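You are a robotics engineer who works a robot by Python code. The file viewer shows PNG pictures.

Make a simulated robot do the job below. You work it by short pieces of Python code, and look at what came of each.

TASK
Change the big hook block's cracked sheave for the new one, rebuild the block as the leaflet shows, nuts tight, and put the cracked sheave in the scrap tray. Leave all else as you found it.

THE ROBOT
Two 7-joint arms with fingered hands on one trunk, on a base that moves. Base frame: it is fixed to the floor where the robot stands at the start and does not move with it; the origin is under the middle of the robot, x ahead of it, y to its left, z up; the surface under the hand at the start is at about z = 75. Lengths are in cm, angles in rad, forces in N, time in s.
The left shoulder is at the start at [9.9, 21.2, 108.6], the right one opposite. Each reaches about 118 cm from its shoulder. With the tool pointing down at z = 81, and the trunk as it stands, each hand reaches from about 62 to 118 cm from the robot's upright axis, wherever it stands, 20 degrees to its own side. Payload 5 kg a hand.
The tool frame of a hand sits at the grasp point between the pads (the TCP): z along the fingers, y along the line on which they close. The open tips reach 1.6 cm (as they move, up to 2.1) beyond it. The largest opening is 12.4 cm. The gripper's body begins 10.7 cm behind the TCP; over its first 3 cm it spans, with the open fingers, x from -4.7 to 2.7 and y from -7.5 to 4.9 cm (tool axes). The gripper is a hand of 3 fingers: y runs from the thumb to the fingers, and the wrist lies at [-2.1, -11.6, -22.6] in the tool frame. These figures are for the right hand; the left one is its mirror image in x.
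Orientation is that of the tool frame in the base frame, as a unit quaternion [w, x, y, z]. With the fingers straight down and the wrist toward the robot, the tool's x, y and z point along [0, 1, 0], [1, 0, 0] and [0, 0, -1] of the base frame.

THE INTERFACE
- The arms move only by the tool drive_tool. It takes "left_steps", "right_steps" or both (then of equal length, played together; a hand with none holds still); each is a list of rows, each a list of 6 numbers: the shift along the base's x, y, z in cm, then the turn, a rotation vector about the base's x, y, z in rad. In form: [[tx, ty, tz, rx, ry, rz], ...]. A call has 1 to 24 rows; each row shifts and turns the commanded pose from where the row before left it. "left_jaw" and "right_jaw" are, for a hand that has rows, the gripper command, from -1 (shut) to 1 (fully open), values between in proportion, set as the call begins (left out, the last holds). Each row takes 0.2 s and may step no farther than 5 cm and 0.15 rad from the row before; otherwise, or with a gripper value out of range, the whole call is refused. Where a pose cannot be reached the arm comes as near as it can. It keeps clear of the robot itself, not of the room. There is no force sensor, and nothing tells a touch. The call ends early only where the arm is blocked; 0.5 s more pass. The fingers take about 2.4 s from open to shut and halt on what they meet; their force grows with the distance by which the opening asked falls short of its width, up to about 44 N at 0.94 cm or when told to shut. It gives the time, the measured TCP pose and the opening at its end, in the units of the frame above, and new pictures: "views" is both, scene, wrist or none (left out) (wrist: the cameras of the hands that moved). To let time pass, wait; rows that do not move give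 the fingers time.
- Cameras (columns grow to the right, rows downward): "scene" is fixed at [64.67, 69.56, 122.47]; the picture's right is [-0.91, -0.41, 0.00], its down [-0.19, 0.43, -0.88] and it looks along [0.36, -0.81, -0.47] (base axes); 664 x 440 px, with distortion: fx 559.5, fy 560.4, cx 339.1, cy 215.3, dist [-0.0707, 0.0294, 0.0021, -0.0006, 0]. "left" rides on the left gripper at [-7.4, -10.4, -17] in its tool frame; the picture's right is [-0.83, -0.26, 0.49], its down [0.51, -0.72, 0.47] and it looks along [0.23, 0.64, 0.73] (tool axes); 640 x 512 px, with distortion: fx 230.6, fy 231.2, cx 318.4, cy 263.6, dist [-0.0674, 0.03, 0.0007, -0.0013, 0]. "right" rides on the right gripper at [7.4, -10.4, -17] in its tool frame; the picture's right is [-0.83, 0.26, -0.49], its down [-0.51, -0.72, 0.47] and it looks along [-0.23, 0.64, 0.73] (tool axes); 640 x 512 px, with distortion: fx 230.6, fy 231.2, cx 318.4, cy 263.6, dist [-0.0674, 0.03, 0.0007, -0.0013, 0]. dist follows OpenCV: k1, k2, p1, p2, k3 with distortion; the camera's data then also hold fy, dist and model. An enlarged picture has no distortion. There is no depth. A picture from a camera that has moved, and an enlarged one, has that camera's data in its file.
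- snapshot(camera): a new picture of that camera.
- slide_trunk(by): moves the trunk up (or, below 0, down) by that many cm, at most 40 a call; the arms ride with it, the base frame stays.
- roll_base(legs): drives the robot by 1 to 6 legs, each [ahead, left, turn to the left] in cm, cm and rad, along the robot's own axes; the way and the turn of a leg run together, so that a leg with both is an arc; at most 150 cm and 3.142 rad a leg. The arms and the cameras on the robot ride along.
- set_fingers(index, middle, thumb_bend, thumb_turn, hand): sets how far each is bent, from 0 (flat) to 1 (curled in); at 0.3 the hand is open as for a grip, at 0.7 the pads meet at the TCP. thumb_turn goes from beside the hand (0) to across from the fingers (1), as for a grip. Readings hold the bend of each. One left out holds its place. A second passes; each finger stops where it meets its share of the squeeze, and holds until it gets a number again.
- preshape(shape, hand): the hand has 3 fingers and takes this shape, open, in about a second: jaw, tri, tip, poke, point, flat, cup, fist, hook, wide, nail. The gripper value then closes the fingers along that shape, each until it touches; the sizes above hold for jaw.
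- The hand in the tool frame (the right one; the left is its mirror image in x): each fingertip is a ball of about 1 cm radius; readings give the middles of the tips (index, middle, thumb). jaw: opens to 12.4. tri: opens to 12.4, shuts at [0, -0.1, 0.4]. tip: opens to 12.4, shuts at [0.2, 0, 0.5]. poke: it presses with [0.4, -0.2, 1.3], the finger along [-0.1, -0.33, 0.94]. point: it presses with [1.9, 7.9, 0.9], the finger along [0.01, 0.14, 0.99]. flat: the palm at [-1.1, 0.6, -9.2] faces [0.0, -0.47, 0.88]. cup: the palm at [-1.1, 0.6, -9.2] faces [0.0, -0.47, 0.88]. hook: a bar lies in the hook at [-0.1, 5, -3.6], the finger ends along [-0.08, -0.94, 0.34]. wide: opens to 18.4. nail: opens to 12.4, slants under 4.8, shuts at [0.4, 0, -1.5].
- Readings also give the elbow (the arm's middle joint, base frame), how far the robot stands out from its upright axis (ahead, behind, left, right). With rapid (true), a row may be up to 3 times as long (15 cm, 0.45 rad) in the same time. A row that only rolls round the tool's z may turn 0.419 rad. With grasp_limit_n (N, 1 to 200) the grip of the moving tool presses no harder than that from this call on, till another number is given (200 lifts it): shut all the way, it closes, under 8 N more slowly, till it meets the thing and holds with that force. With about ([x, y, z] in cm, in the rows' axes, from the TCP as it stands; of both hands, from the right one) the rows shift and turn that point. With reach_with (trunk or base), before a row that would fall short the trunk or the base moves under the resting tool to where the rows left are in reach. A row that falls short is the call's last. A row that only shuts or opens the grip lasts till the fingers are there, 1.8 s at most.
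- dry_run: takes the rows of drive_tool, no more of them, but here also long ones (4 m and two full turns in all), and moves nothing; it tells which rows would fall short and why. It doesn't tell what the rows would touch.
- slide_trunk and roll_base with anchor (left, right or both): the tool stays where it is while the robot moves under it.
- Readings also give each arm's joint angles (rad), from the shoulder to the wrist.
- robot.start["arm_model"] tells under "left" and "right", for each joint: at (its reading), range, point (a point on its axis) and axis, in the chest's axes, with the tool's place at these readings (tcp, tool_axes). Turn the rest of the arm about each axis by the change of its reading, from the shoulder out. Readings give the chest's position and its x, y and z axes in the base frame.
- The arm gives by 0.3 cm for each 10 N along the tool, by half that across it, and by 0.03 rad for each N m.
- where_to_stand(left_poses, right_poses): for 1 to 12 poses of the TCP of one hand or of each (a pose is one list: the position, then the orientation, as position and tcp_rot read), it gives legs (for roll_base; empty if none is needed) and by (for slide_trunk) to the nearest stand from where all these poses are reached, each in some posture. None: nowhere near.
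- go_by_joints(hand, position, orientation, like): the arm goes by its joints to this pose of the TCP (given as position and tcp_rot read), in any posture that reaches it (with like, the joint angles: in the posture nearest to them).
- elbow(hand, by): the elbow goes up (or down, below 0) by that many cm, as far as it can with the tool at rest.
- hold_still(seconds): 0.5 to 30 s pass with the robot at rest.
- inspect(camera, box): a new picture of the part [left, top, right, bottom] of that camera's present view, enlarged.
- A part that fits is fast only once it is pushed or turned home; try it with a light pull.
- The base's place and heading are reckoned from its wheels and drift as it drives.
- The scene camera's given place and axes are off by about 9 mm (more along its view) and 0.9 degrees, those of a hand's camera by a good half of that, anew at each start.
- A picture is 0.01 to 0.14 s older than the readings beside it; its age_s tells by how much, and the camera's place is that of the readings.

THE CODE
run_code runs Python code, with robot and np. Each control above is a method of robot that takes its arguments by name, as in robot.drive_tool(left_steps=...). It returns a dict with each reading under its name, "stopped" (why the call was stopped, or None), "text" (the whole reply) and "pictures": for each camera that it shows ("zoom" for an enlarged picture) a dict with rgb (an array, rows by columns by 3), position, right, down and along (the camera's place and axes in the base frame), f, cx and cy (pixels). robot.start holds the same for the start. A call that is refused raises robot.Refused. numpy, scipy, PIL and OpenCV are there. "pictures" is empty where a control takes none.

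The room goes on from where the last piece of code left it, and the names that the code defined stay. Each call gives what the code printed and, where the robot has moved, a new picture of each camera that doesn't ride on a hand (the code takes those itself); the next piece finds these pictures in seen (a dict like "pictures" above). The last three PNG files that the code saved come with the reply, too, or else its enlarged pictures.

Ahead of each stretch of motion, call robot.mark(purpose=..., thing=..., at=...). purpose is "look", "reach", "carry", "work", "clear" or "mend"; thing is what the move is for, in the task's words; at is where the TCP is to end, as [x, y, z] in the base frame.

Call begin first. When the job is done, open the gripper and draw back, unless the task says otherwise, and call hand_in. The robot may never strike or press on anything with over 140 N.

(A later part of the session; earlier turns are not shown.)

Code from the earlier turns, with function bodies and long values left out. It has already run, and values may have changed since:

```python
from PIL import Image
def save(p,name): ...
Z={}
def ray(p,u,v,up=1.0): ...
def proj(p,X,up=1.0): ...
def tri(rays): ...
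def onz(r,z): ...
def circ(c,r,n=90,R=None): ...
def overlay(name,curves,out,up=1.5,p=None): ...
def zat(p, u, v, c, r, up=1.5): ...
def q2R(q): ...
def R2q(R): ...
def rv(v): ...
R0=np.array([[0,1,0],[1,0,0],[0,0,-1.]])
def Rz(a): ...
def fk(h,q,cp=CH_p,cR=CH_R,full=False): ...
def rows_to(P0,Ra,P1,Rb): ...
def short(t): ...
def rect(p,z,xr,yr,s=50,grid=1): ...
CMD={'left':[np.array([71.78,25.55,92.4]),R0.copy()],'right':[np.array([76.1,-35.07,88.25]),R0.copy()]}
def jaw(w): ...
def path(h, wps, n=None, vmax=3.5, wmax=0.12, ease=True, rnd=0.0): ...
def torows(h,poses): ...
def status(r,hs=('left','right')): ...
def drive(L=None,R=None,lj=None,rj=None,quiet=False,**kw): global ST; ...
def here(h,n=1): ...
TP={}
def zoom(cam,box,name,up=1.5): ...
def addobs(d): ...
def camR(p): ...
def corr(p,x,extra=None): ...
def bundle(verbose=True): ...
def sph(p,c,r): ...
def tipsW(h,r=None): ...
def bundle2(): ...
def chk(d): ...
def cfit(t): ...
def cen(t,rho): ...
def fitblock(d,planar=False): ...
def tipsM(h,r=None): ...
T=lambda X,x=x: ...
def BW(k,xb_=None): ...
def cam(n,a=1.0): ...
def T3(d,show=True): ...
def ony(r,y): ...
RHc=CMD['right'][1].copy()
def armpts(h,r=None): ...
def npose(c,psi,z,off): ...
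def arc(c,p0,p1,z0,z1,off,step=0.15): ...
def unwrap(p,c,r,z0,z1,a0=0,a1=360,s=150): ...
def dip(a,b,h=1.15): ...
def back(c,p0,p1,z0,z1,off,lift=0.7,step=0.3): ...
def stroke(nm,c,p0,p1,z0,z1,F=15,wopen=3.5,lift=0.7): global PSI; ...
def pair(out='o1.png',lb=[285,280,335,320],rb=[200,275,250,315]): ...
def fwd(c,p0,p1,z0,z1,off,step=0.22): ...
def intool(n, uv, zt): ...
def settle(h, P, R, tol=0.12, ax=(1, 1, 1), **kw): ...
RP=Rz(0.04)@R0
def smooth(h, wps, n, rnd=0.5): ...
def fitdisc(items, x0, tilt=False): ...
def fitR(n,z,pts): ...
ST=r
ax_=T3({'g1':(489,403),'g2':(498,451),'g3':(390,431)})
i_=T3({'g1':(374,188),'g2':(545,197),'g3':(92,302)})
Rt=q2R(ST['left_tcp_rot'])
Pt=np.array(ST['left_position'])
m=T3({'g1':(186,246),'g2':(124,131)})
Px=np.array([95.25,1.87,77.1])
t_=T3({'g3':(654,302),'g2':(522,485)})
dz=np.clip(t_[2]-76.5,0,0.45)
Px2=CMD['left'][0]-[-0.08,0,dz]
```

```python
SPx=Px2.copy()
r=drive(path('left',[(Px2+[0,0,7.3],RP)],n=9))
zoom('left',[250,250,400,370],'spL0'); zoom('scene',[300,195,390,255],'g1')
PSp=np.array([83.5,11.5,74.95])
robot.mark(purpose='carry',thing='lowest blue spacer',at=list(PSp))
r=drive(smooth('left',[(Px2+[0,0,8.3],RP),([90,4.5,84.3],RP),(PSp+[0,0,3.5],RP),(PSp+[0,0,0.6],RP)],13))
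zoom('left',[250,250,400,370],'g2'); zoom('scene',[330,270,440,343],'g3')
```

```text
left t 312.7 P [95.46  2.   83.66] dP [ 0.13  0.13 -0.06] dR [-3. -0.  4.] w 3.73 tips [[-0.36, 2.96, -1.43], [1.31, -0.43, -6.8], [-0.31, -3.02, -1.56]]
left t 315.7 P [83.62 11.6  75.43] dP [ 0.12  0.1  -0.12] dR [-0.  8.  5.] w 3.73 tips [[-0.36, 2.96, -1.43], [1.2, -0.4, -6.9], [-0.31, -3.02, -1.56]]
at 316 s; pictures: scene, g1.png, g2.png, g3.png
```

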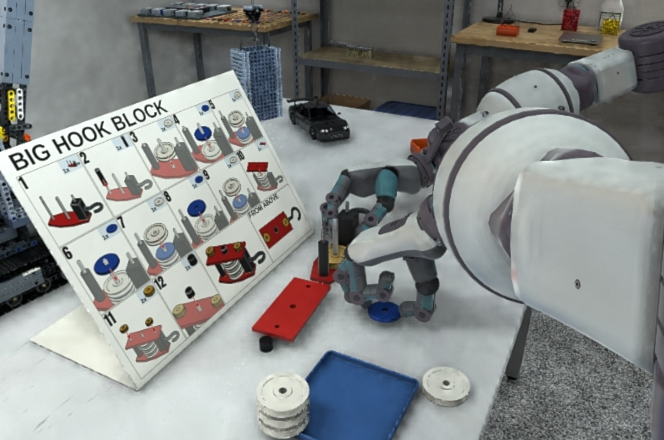

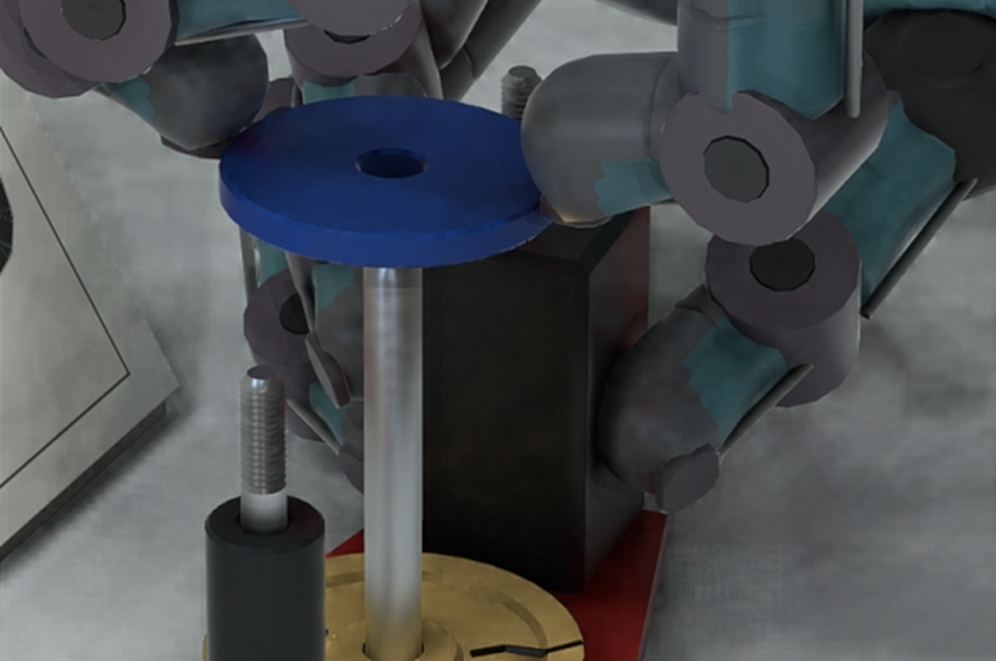

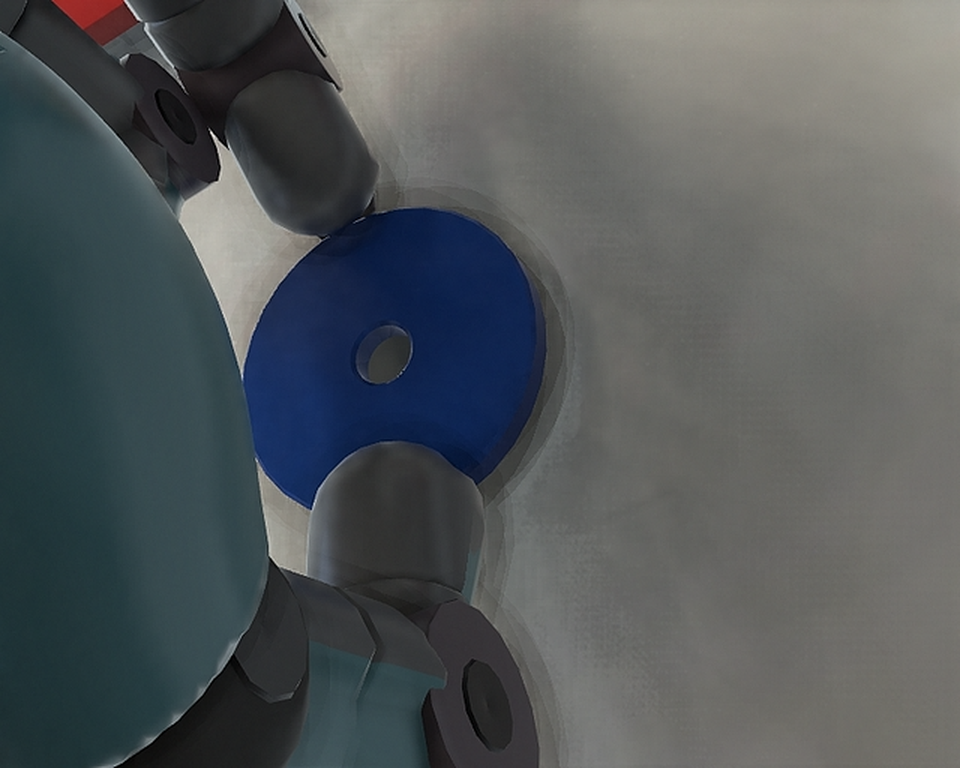

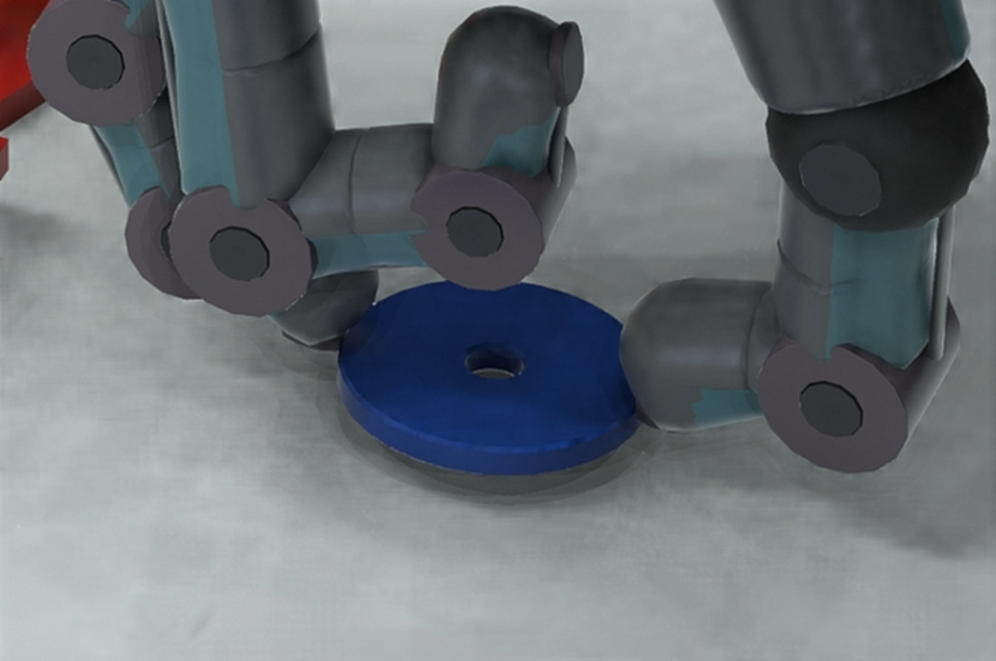

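```python
r=robot.snapshot(camera='scene'); Image.fromarray(r['pictures']['scene']['rgb']).resize((1328,880),Image.LANCZOS).save('s.png')
r=robot.snapshot(camera='left'); Image.fromarray(r['pictures']['left']['rgb']).resize((1280,1024),Image.LANCZOS).save('l.png'); PL=r['pictures']['left']
r=robot.snapshot(camera='right'); Image.fromarray(r['pictures']['right']['rgb']).resize((1280,1024),Image.LANCZOS).save('r.png'); PR=r['pictures']['right']
```

```text
at 316 s; pictures: s.png, l.png, r.png
```

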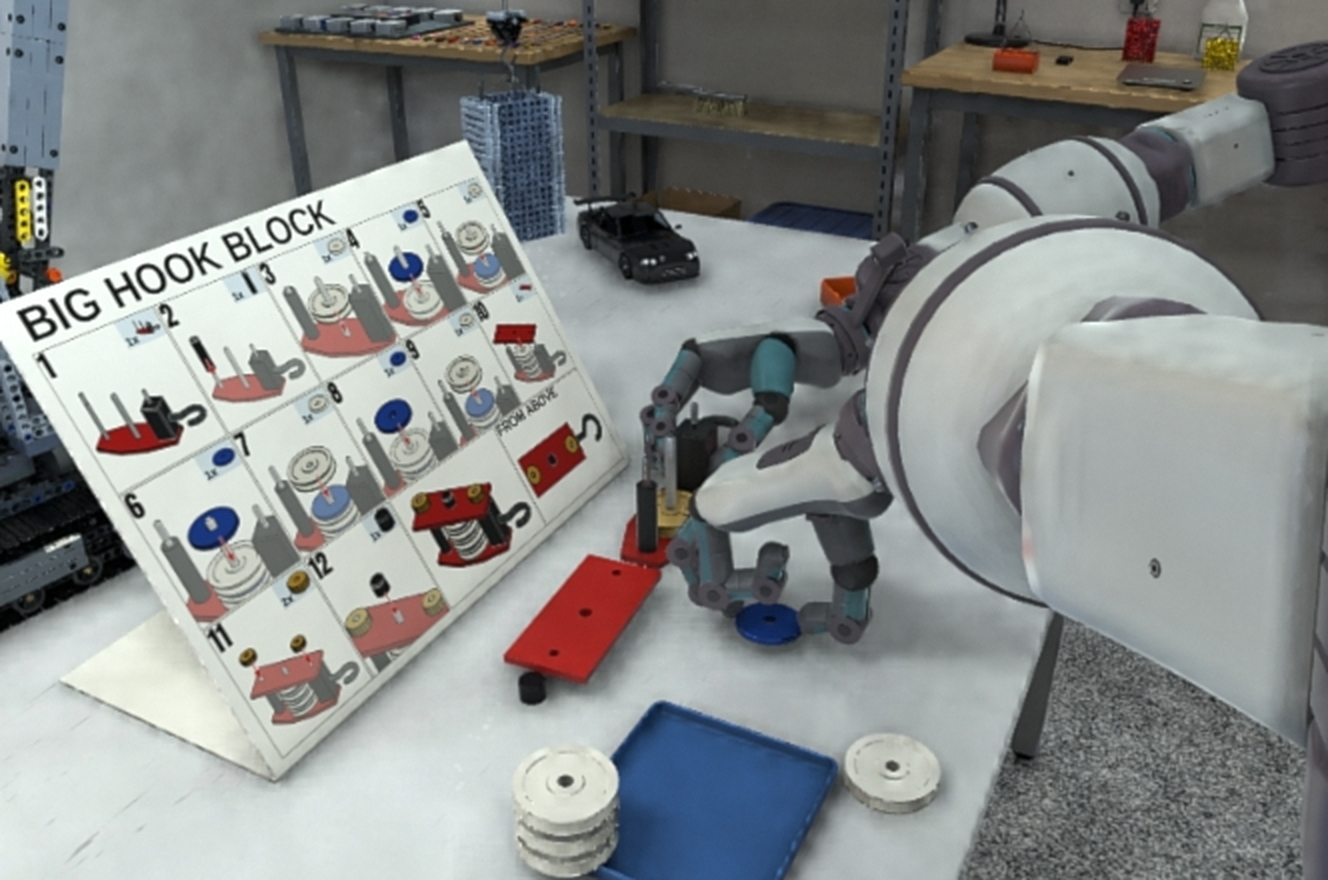

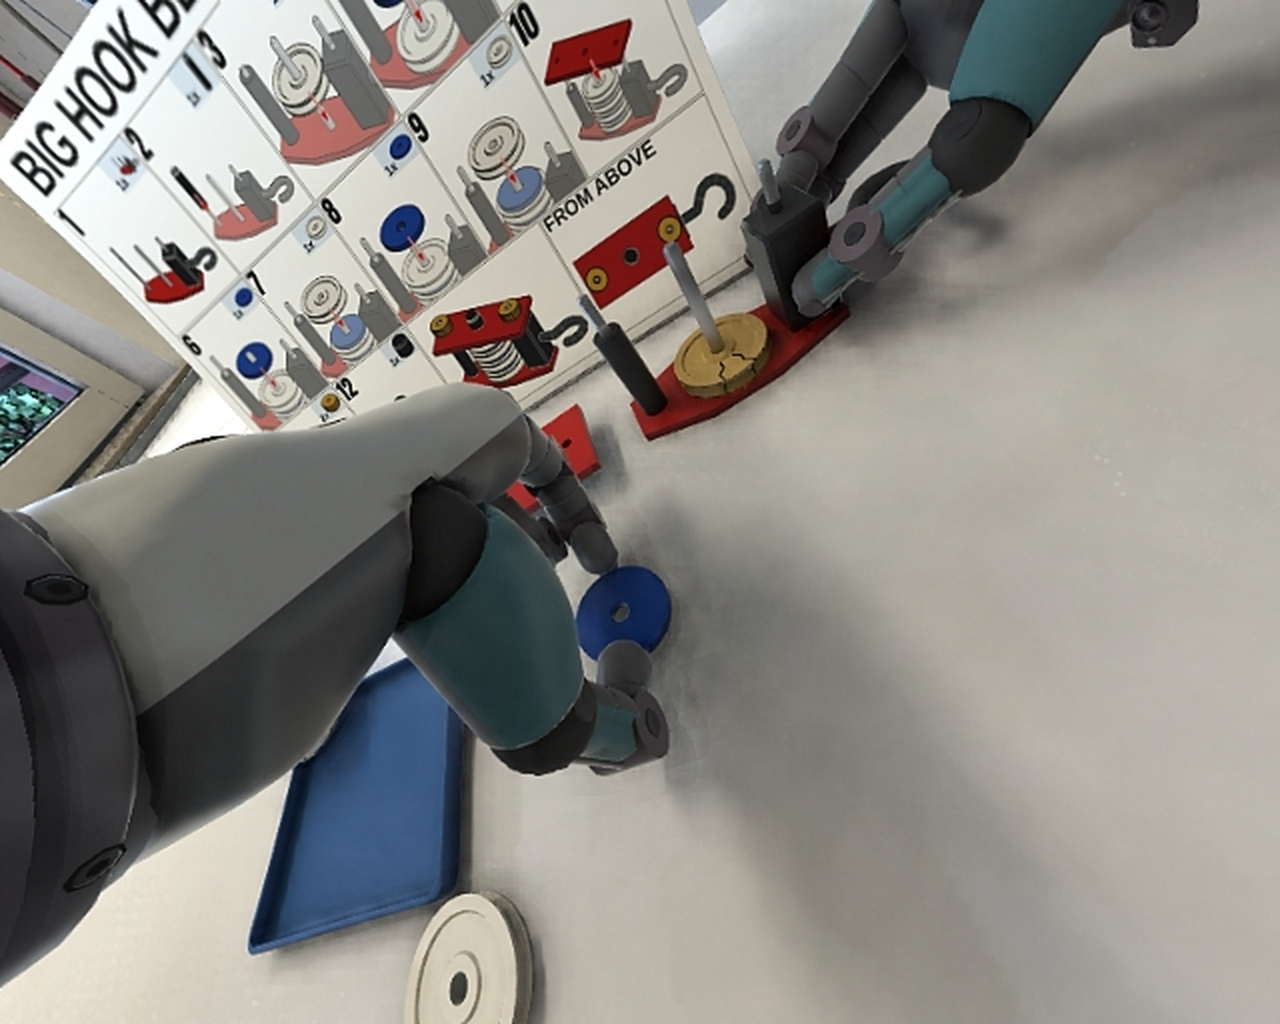

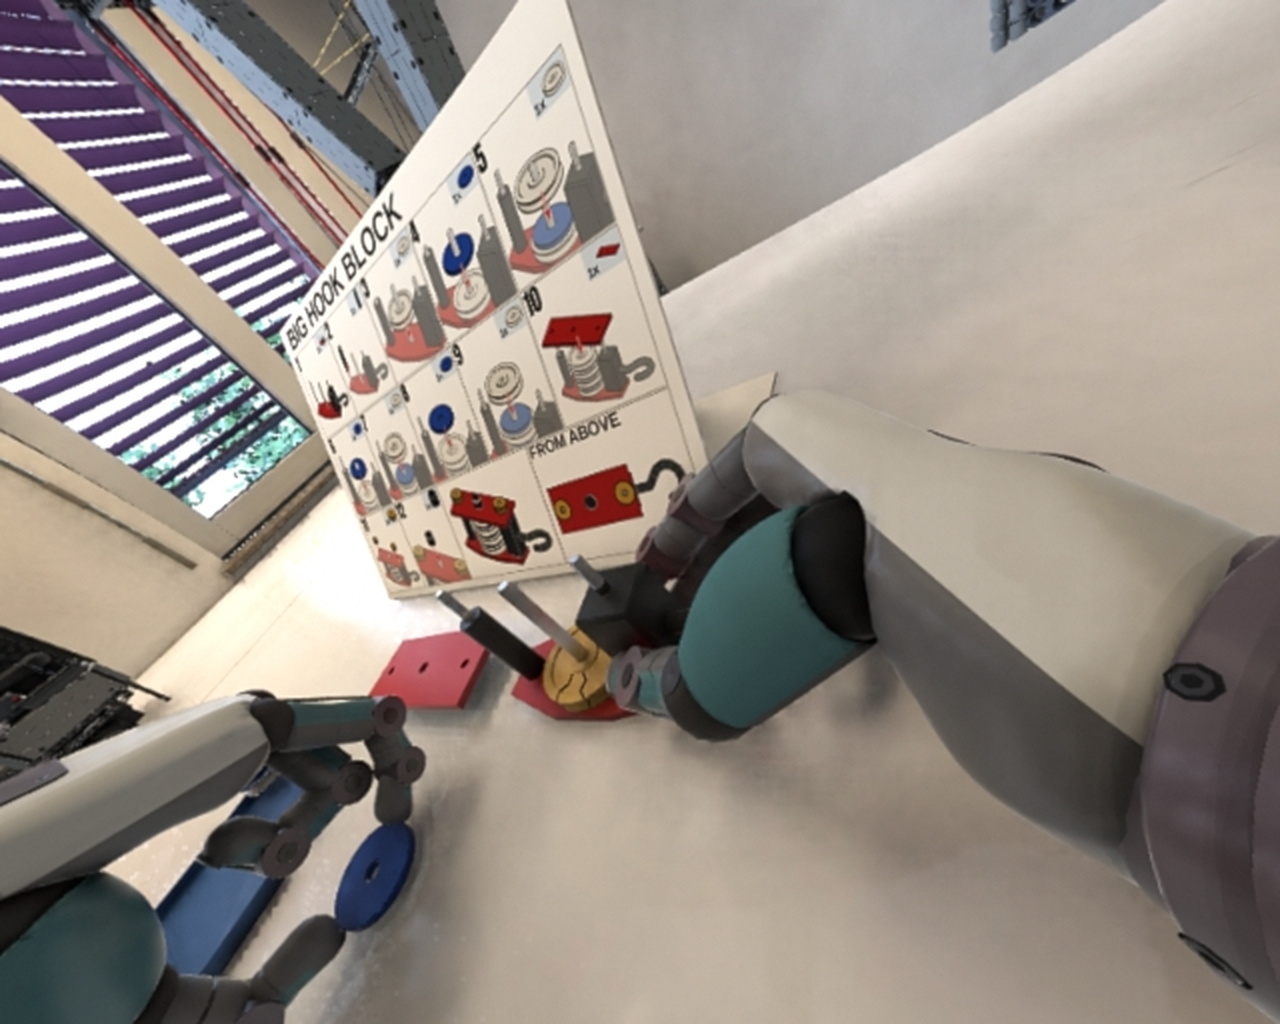

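```python
zoom('left',[280,70,440,230],'cL'); zoom('right',[210,255,340,385],'cR'); zoom('left',[190,412,290,512],'nL')
ax=np.array([95.63,1.53])
for n in ('cL','cR'):
    overlay(n,[circ([*ax,76.42],2.7),circ([*ax,75.52],2.7),circ([*ax,82.8],0.3),circ([*ax,75.52],3.3)],n+'o.png',p=cam(n))
print(Z['cL']['rgb'].shape)
im=Image.open('nL.png'); im.save('nL2.png')
```

```text
(512, 640, 3)
at 316 s; pictures: cLo.png, cRo.png, nL2.png
```

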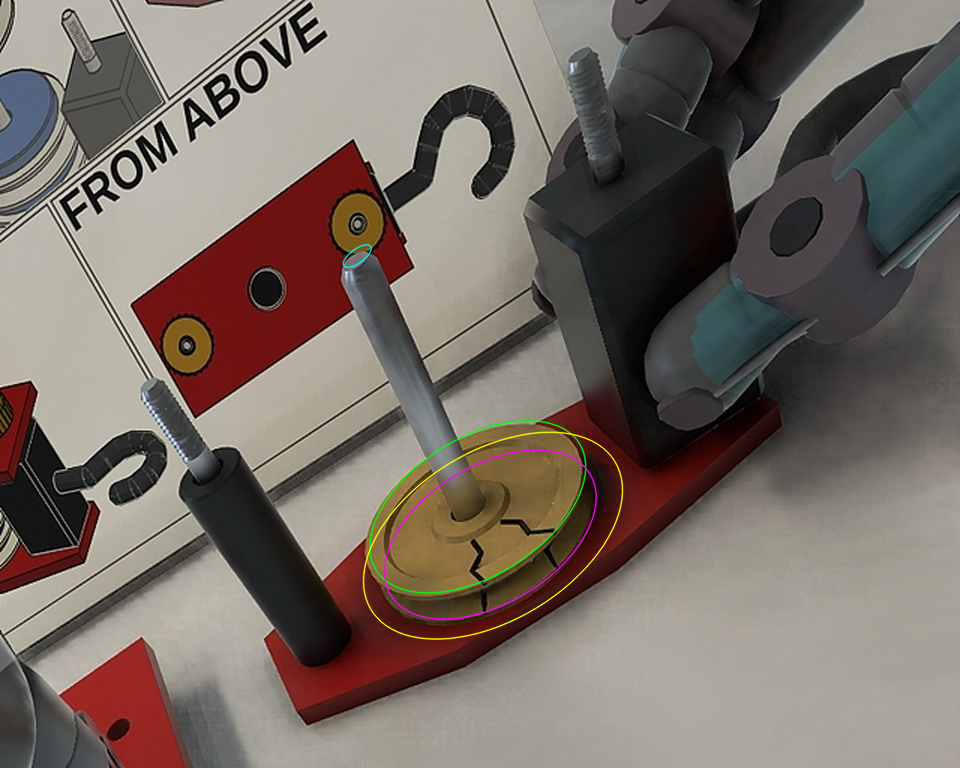

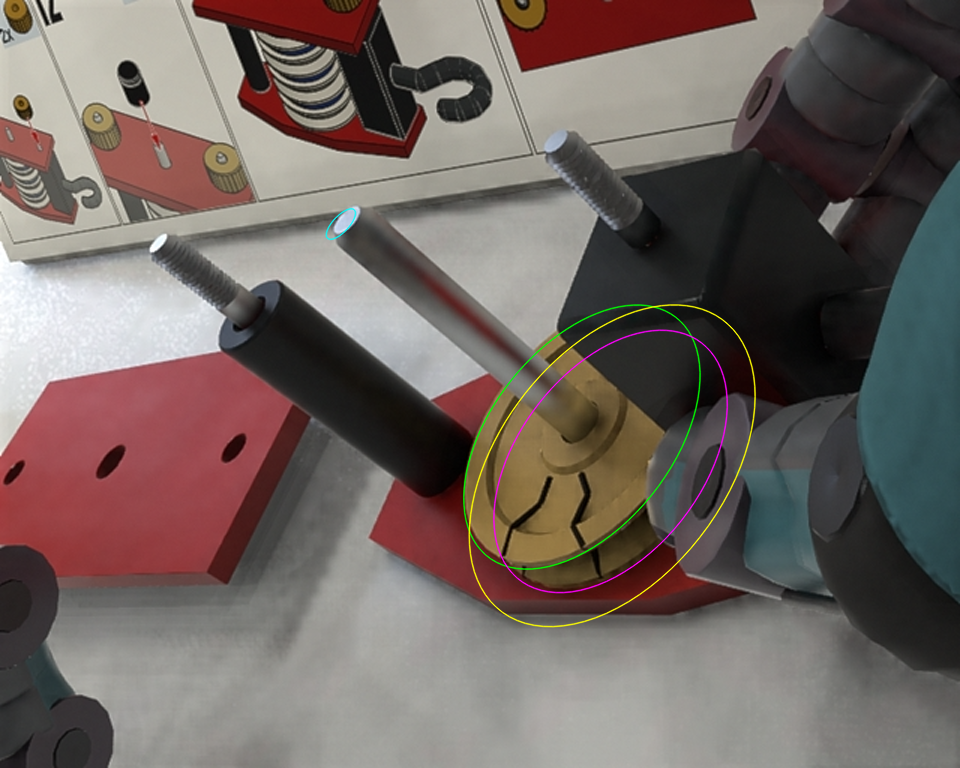

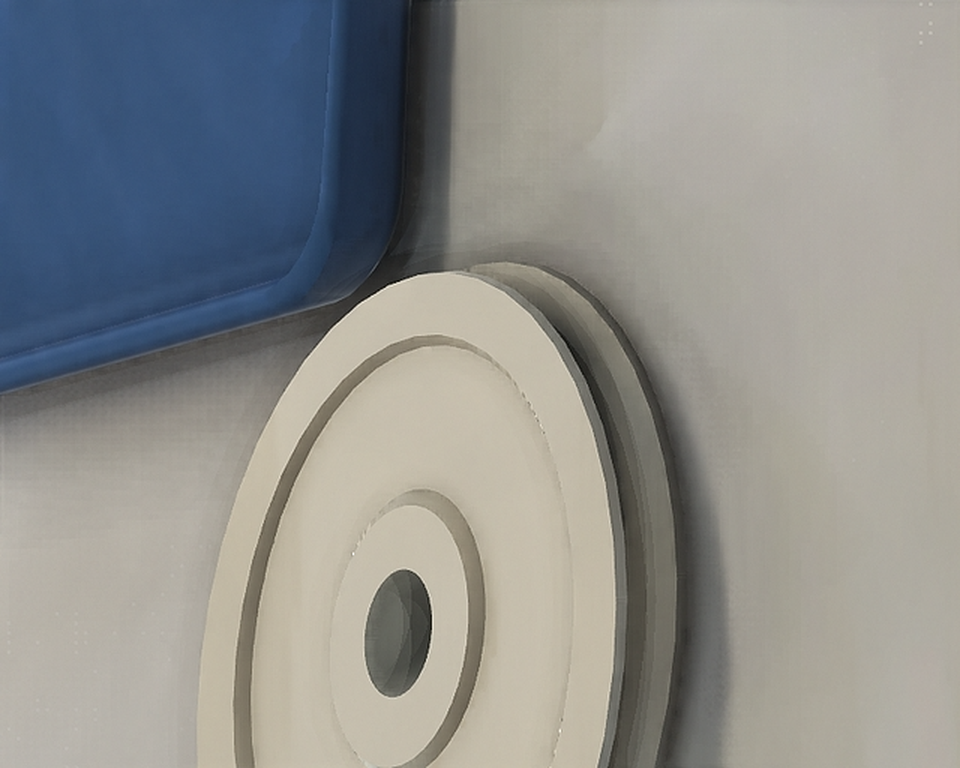

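```python
print(onz(ray(cam('nL'),398,632,1.5),75.85))
def dry(h,wps):
    r=robot.dry_run(**{h+'_steps':torows(h,wps)}); print(r['text'][:600]); print('--')
dry('left',[(np.array([90,6,86.]),RP),(np.array([95.33,1.87,86]),RP),(np.array([95.33,1.87,75.4]),RP),(np.array([95.33,1.87,86]),RP),(np.array([85,1.5,82]),RP),(np.array([84,1.5,74.8]),RP)])
for yaw in (0,0.4):
    dry('right',[(np.array([96,-14,80.5]),RHc),(np.array([84,1.5,84]),Rz(yaw)@R0),(np.array([84,1.5,74.7]),Rz(yaw)@R0)])
```

```text
[72.54 21.32 75.85]
every row is in reach
left fingertips at the last pose, as now bent (base frame): [[87.0, 1.2, 76.1], [83.7, 2.8, 81.7], [81.1, 1.1, 76.4]]
--
right hand would fall short: row 2, 3 (row 2: joint 2 at its end (1 is at the shoulder); short by 12.1 cm and 0.681 rad; the last pose is in reach with the trunk moved by 5.0 cm; with reach_with the robot looks for a place from which the rows are in reach)
right fingertips at the last pose, as now bent (base frame): [[86.0, 2.4, 74.2], [86.1, 0.0, 74.2], [81.6, 1.6, 74.3]]
--
right hand would fall short: row 2, 3 (row 2: joint 2, 5 at its end (1 is at the shoulder); short by 10.0 cm and 0.611 rad; another posture of the arm reaches the last pose; with reach_with the robot looks for a place from which the rows are in reach)
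right fingertips at the last pose, as now bent (base frame): [[85.5, 3.1, 74.2], [86.6, 0.9, 74.2], [81.8, 0.6, 74.3]]
--
at 316 s; pictures: scene
```

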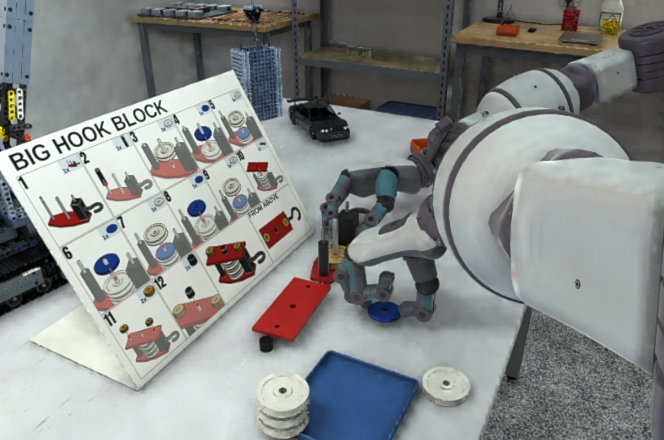

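```python
def ok(h,wps):
    r=robot.dry_run(**{h+'_steps':torows(h,wps)}); t=r['text'].split('\n')[0]
    return 'ok' if t.startswith('every') else t[t.find('('):][:110]
for x in (80,84,87):
    for y in (-6,-3,0):
        for yaw in (0,-0.4):
            R=Rz(yaw)@R0
            print('L',x,y,yaw,ok('left',[(np.array([95.33,1.87,86]),RP),(np.array([x,y,82.]),R),(np.array([x,y,74.8]),R)]))
for x in (80,84,87):
    for y in (-6,-3,0):
        for yaw in (0,0.4):
            R=Rz(yaw)@R0
            print('R',x,y,yaw,ok('right',[(np.array([96,-14,80.5]),RHc),(np.array([x+4,-12,84.]),R),(np.array([x,y,80.]),R),(np.array([x,y,74.7]),R)]))
print('R axle',ok('right',[(np.array([96,-14,80.5]),RHc),(np.array([95.6,-8,87.]),RP),(np.array([95.6,1.3,86.]),RP),(np.array([95.6,1.3,77]),RP)]))
```

```text
L 80 -6 0 ok
L 80 -6 -0.4 ok
L 80 -3 0 ok
L 80 -3 -0.4 ok
L 80 0 0 ok
L 80 0 -0.4 ok
L 84 -6 0 ok
L 84 -6 -0.4 ok
L 84 -3 0 ok
L 84 -3 -0.4 ok
L 84 0 0 ok
L 84 0 -0.4 ok
L 87 -6 0 ok
L 87 -6 -0.4 ok
L 87 -3 0 ok
L 87 -3 -0.4 ok
L 87 0 0 ok
L 87 0 -0.4 ok
R 80 -6 0 (row 2: joint 2, 5 at its end (1 is at the shoulder); short by 6.3 cm and 0.576 rad; another posture of the ar
R 80 -6 0.4 ok
R 80 -3 0 (row 2: joint 2, 5 at its end (1 is at the shoulder); short by 6.3 cm and 0.576 rad; another posture of the ar
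R 80 -3 0.4 ok
R 80 0 0 (row 2: joint 2, 5 at its end (1 is at the shoulder); short by 6.3 cm and 0.576 rad; another posture of the ar
R 80 0 0.4 ok
R 84 -6 0 (row 2: joint 2, 5 at its end (1 is at the shoulder); short by 4.5 cm and 0.576 rad; another posture of the ar
R 84 -6 0.4 ok
R 84 -3 0 (row 2: joint 2, 5 at its end (1 is at the shoulder); short by 4.5 cm and 0.576 rad; another posture of the ar
R 84 -3 0.4 ok
R 84 0 0 (row 2: joint 2, 5 at its end (1 is at the shoulder); short by 4.5 cm and 0.576 rad; another posture of the ar
R 84 0 0.4 ok
R 87 -6 0 (row 2: joint 2 at its end (1 is at the shoulder); short by 3.4 cm and 0.593 rad; another posture of the arm r
R 87 -6 0.4 ok
R 87 -3 0 (row 2: joint 2 at its end (1 is at the shoulder); short by 3.4 cm and 0.593 rad; another posture of the arm r
R 87 -3 0.4 ok
R 87 0 0 (row 2: joint 2 at its end (1 is at the shoulder); short by 3.4 cm and 0.593 rad; another posture of the arm r
R 87 0 0.4 ok
R axle (row 3: joint 2 at its end (1 is at the shoulder); short by 6.1 cm and 0.0 rad; another posture of the arm rea
at 316 s; pictures: scene
```

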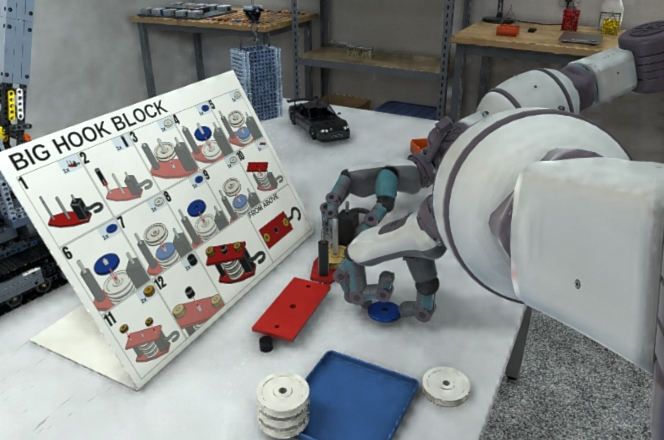

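```python
robot.mark(purpose='carry',thing='spacer',at=[83.5,11.5,75.0])
drive([(np.array([83.5,11.5,75.25]),RP),(np.array([83.5,11.5,75.05]),RP)])
PSp=CMD['left'][0].copy(); SP_READ=np.array(ST['left_position'])
robot.mark(purpose='clear',thing='spacer',at=[83.5,11.5,78])
drive(here('left')+[(np.array([83.5,11.5,75.3]),RP)],lj=5.5)
robot.mark(purpose='reach',thing='cracked sheave',at=[95.33,1.87,75.45])
drive(path('left',[([83.5,11.5,79],RP),([88,7,86.5],RP),([95.33,1.87,86.5],RP),([95.33,1.87,81],RP)],vmax=3.0,rnd=0.4))
zoom('left',[240,180,400,340],'aL'); zoom('right',[190,240,340,390],'aR')
```

```text
left t 316.3 P [83.64 11.58 74.94] dP [ 0.14  0.08 -0.11] dR [-0.  6.  5.] w 3.73 tips [[-0.36, 2.96, -1.43], [1.2, -0.4, -6.9], [-0.31, -3.02, -1.56]]
left t 318.0 P [83.72 11.49 75.28] dP [ 0.22 -0.01 -0.02] dR [1. 4. 2.] w 5.55 tips [[-0.25, 3.74, -0.83], [1.32, -0.47, -5.66], [-0.05, -3.81, -1.05]]
left t 320.7 P [95.57  1.88 81.07] dP [0.24 0.01 0.07] dR [-0.  6.  2.] w 5.49 tips [[-0.15, 3.7, -0.9], [1.32, -0.47, -5.66], [-0.21, -3.75, -0.99]]
at 321 s; pictures: scene, aL.png, aR.png
```

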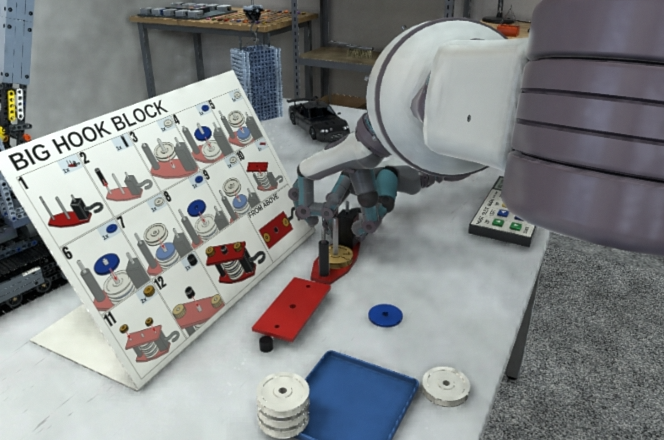

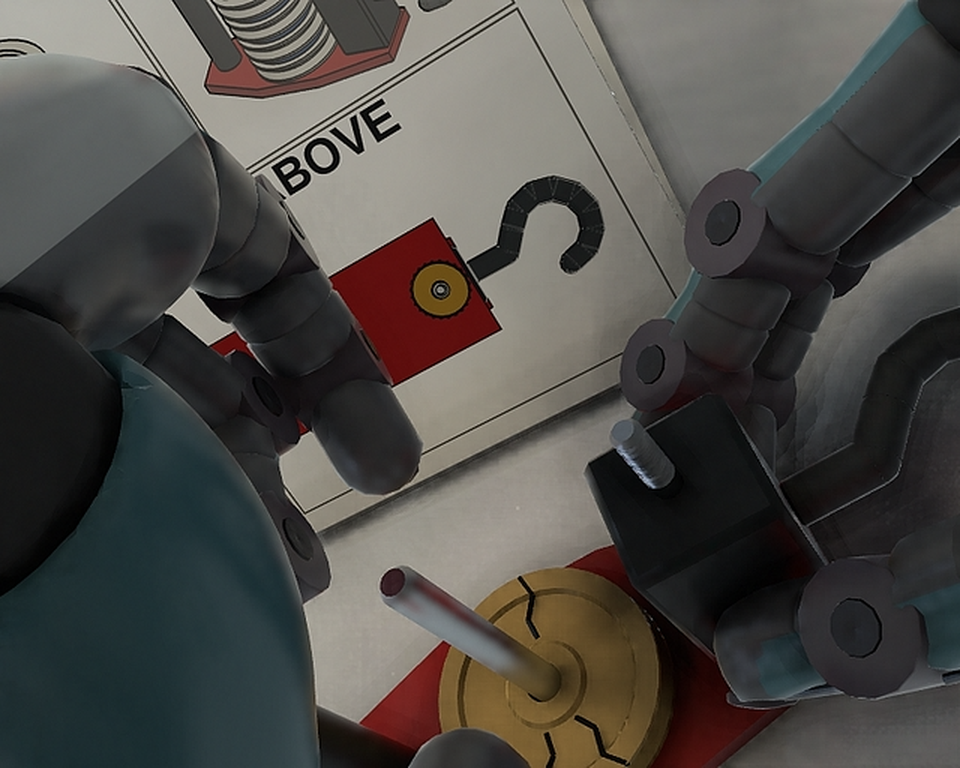

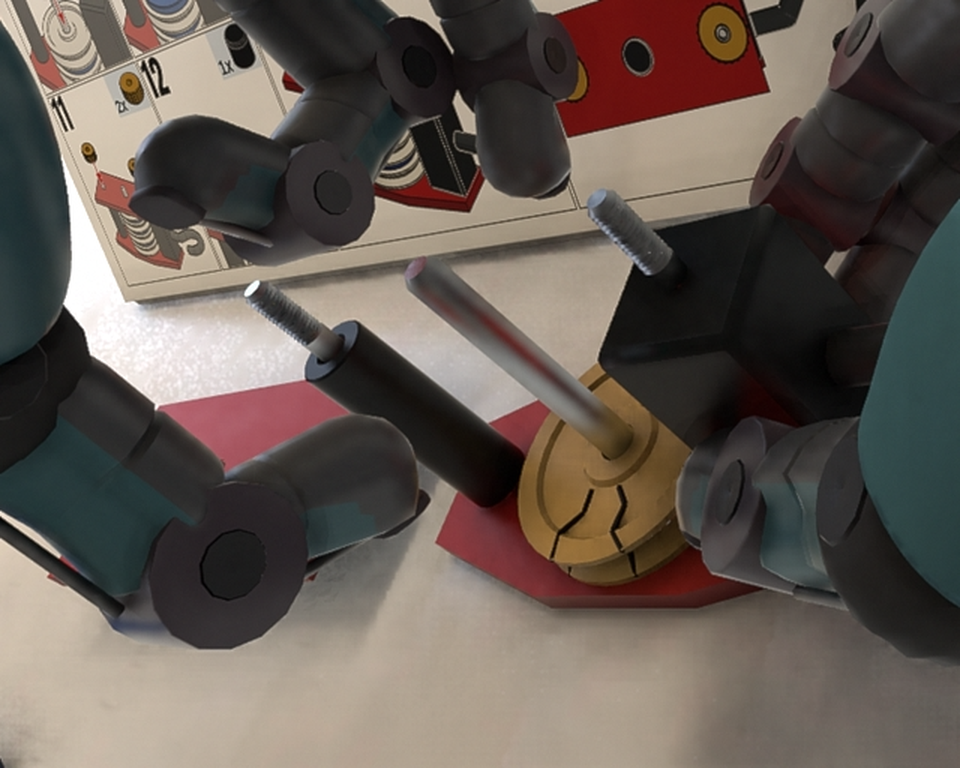

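```python
Z['PLsp']=dict(PL,cam='left'); 
Pm=np.array([83.62,11.6,75.43]); Rm=q2R([-0.003,0.691,0.723,-0.003])
o,d=ray(cam('PLsp'),620,612,2); X=onz((o,d),75.43+0.55); print('spacer',X,'tool',Rm.T@(X-Pm))
A=T3({'aL':(393,581),'aR':(415,268)})
print(onz(ray(cam('aL'),393,581,1.5),82.8))
Pm,Rm=TP['aL'][2:]; print('axle in tool',Rm.T@(A-Pm))
print(tipsM('left'))
for n in ('aL','aR'):
    t=tipsM('left'); overlay(n,[sph(cam(n),t[i],1.0) if False else circ([0,0,0],1.0,R=np.stack([cam(n)['right'],cam(n)['down'],cam(n)['along']],1))+t[i] for i in range(3)]+[circ([95.63,1.53,76.42],2.7)],n+'o.png',p=cam(n))
```

```text
spacer [83.71 11.39 75.98] tool [-0.21  0.07 -0.55]
[95.92  1.99 82.47] [0.04 0.04]
[95.65  1.82 82.8 ]
axle in tool [ 0.09  0.34 -1.41]
[[99.28  1.89 81.95]
 [95.08  3.18 86.73]
 [91.84  1.51 82.08]]
at 321 s; pictures: aLo.png, aRo.png
```

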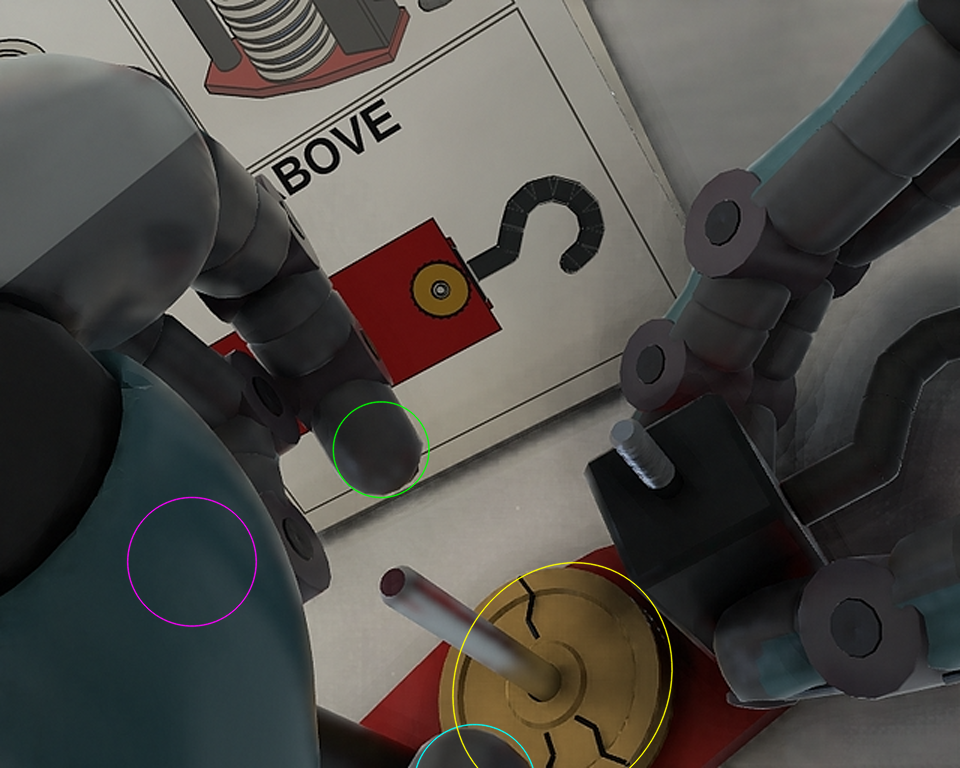

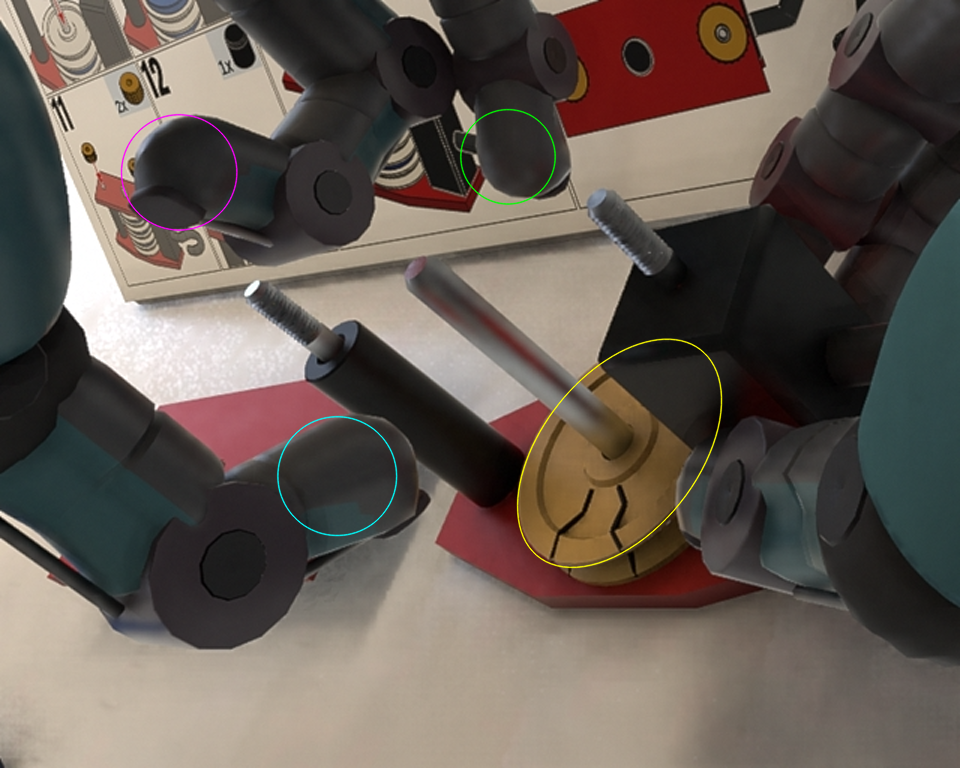

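```python
PC=np.array([95.36,2.08,75.9])
drive([(np.array([95.36,2.08,z]),RP) for z in (80.4,79.3,78.0,76.9,76.2,75.9)],lj=5.9)
zoom('left',[260,200,400,340],'bL'); zoom('right',[200,280,330,400],'bR'); zoom('scene',[290,200,390,290],'bS')
```

```text
left t 322.3 P [95.43  1.94 75.87] dP [ 0.07 -0.14 -0.03] dR [-0.  6.  2.] w 5.88 tips [[-0.01, 3.95, -0.54], [1.32, -0.47, -5.66], [-0.05, -3.98, -0.69]]
at 322 s; pictures: scene, bL.png, bR.png, bS.png
```

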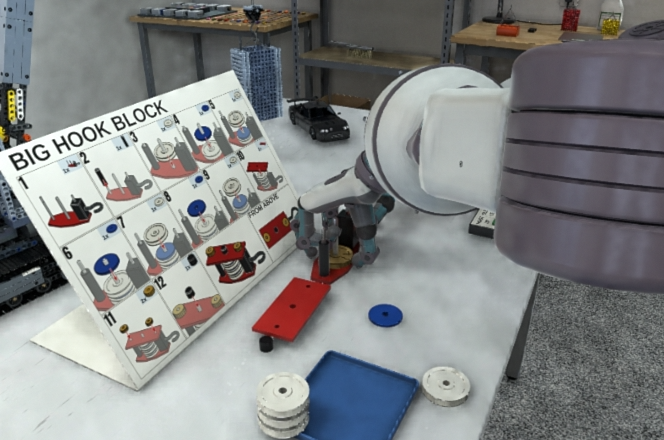

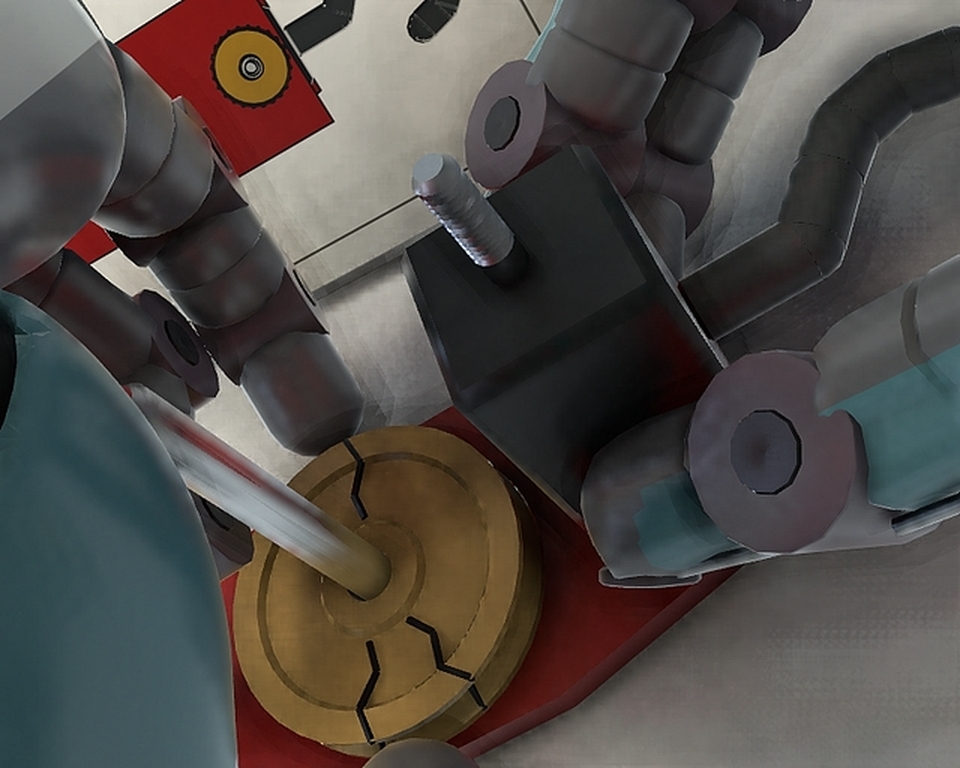

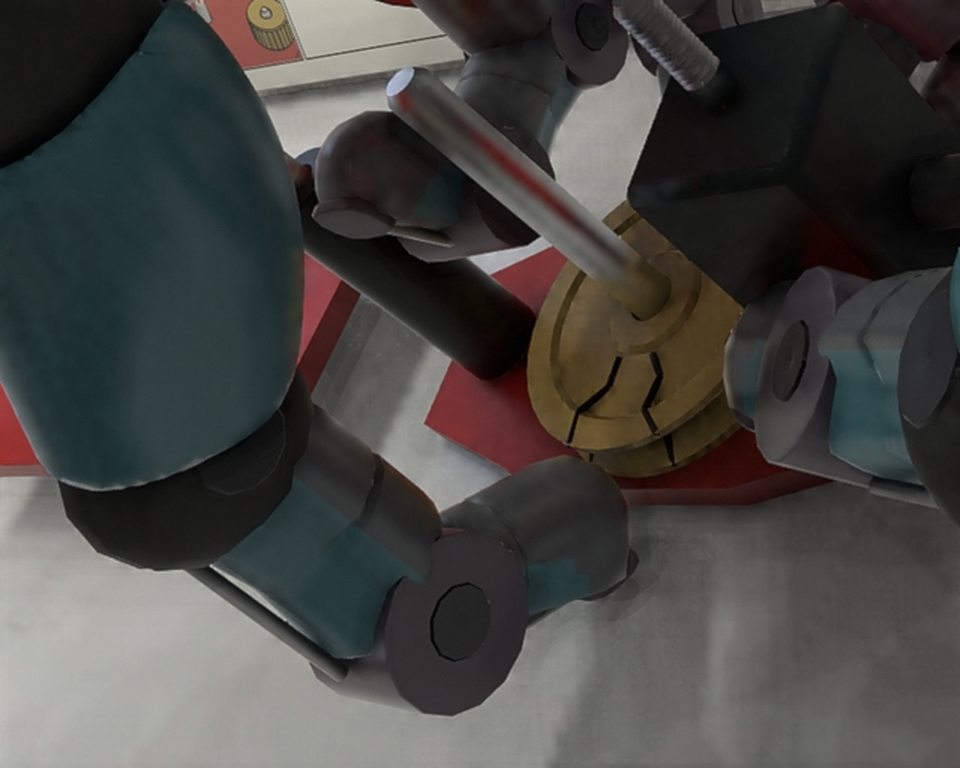

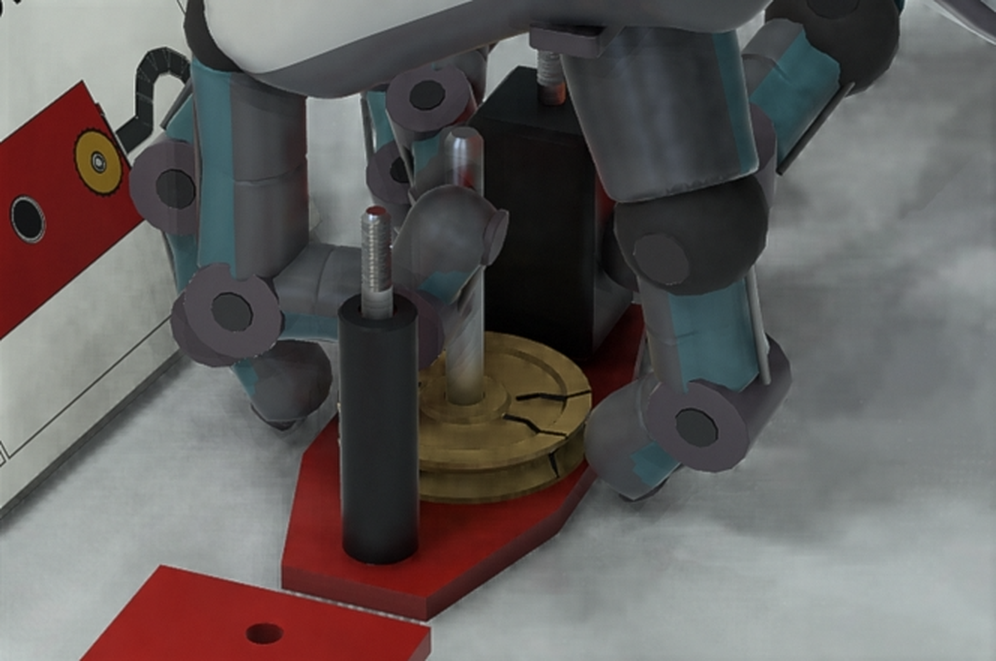

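```python
drive(here('left'),lj=0,grasp_limit_n=7)
robot.mark(purpose='carry',thing='cracked sheave',at=[84,0,75.2])
drive([(np.array([95.38,2.06,z]),RP) for z in (76.3,77.0,77.8)])
zoom('left',[260,200,400,340],'bL'); zoom('right',[200,280,330,400],'bR'); zoom('scene',[290,200,390,290],'bS')
```

```text
left t 323.8 P [95.43  1.98 75.88] dP [ 0.07 -0.1  -0.02] dR [-0.  6.  2.] w 4.23 tips [[-0.42, 3.11, -1.43], [1.21, -0.54, -6.46], [-0.41, -3.45, -1.5]]
left t 324.8 P [95.41  2.2  77.7 ] dP [ 0.03  0.14 -0.1 ] dR [-0.  6.  2.] w 4.21 tips [[-0.42, 3.11, -1.43], [1.29, -0.18, -7.14], [-0.31, -3.39, -1.41]]
at 325 s; pictures: scene, bL.png, bR.png, bS.png
```

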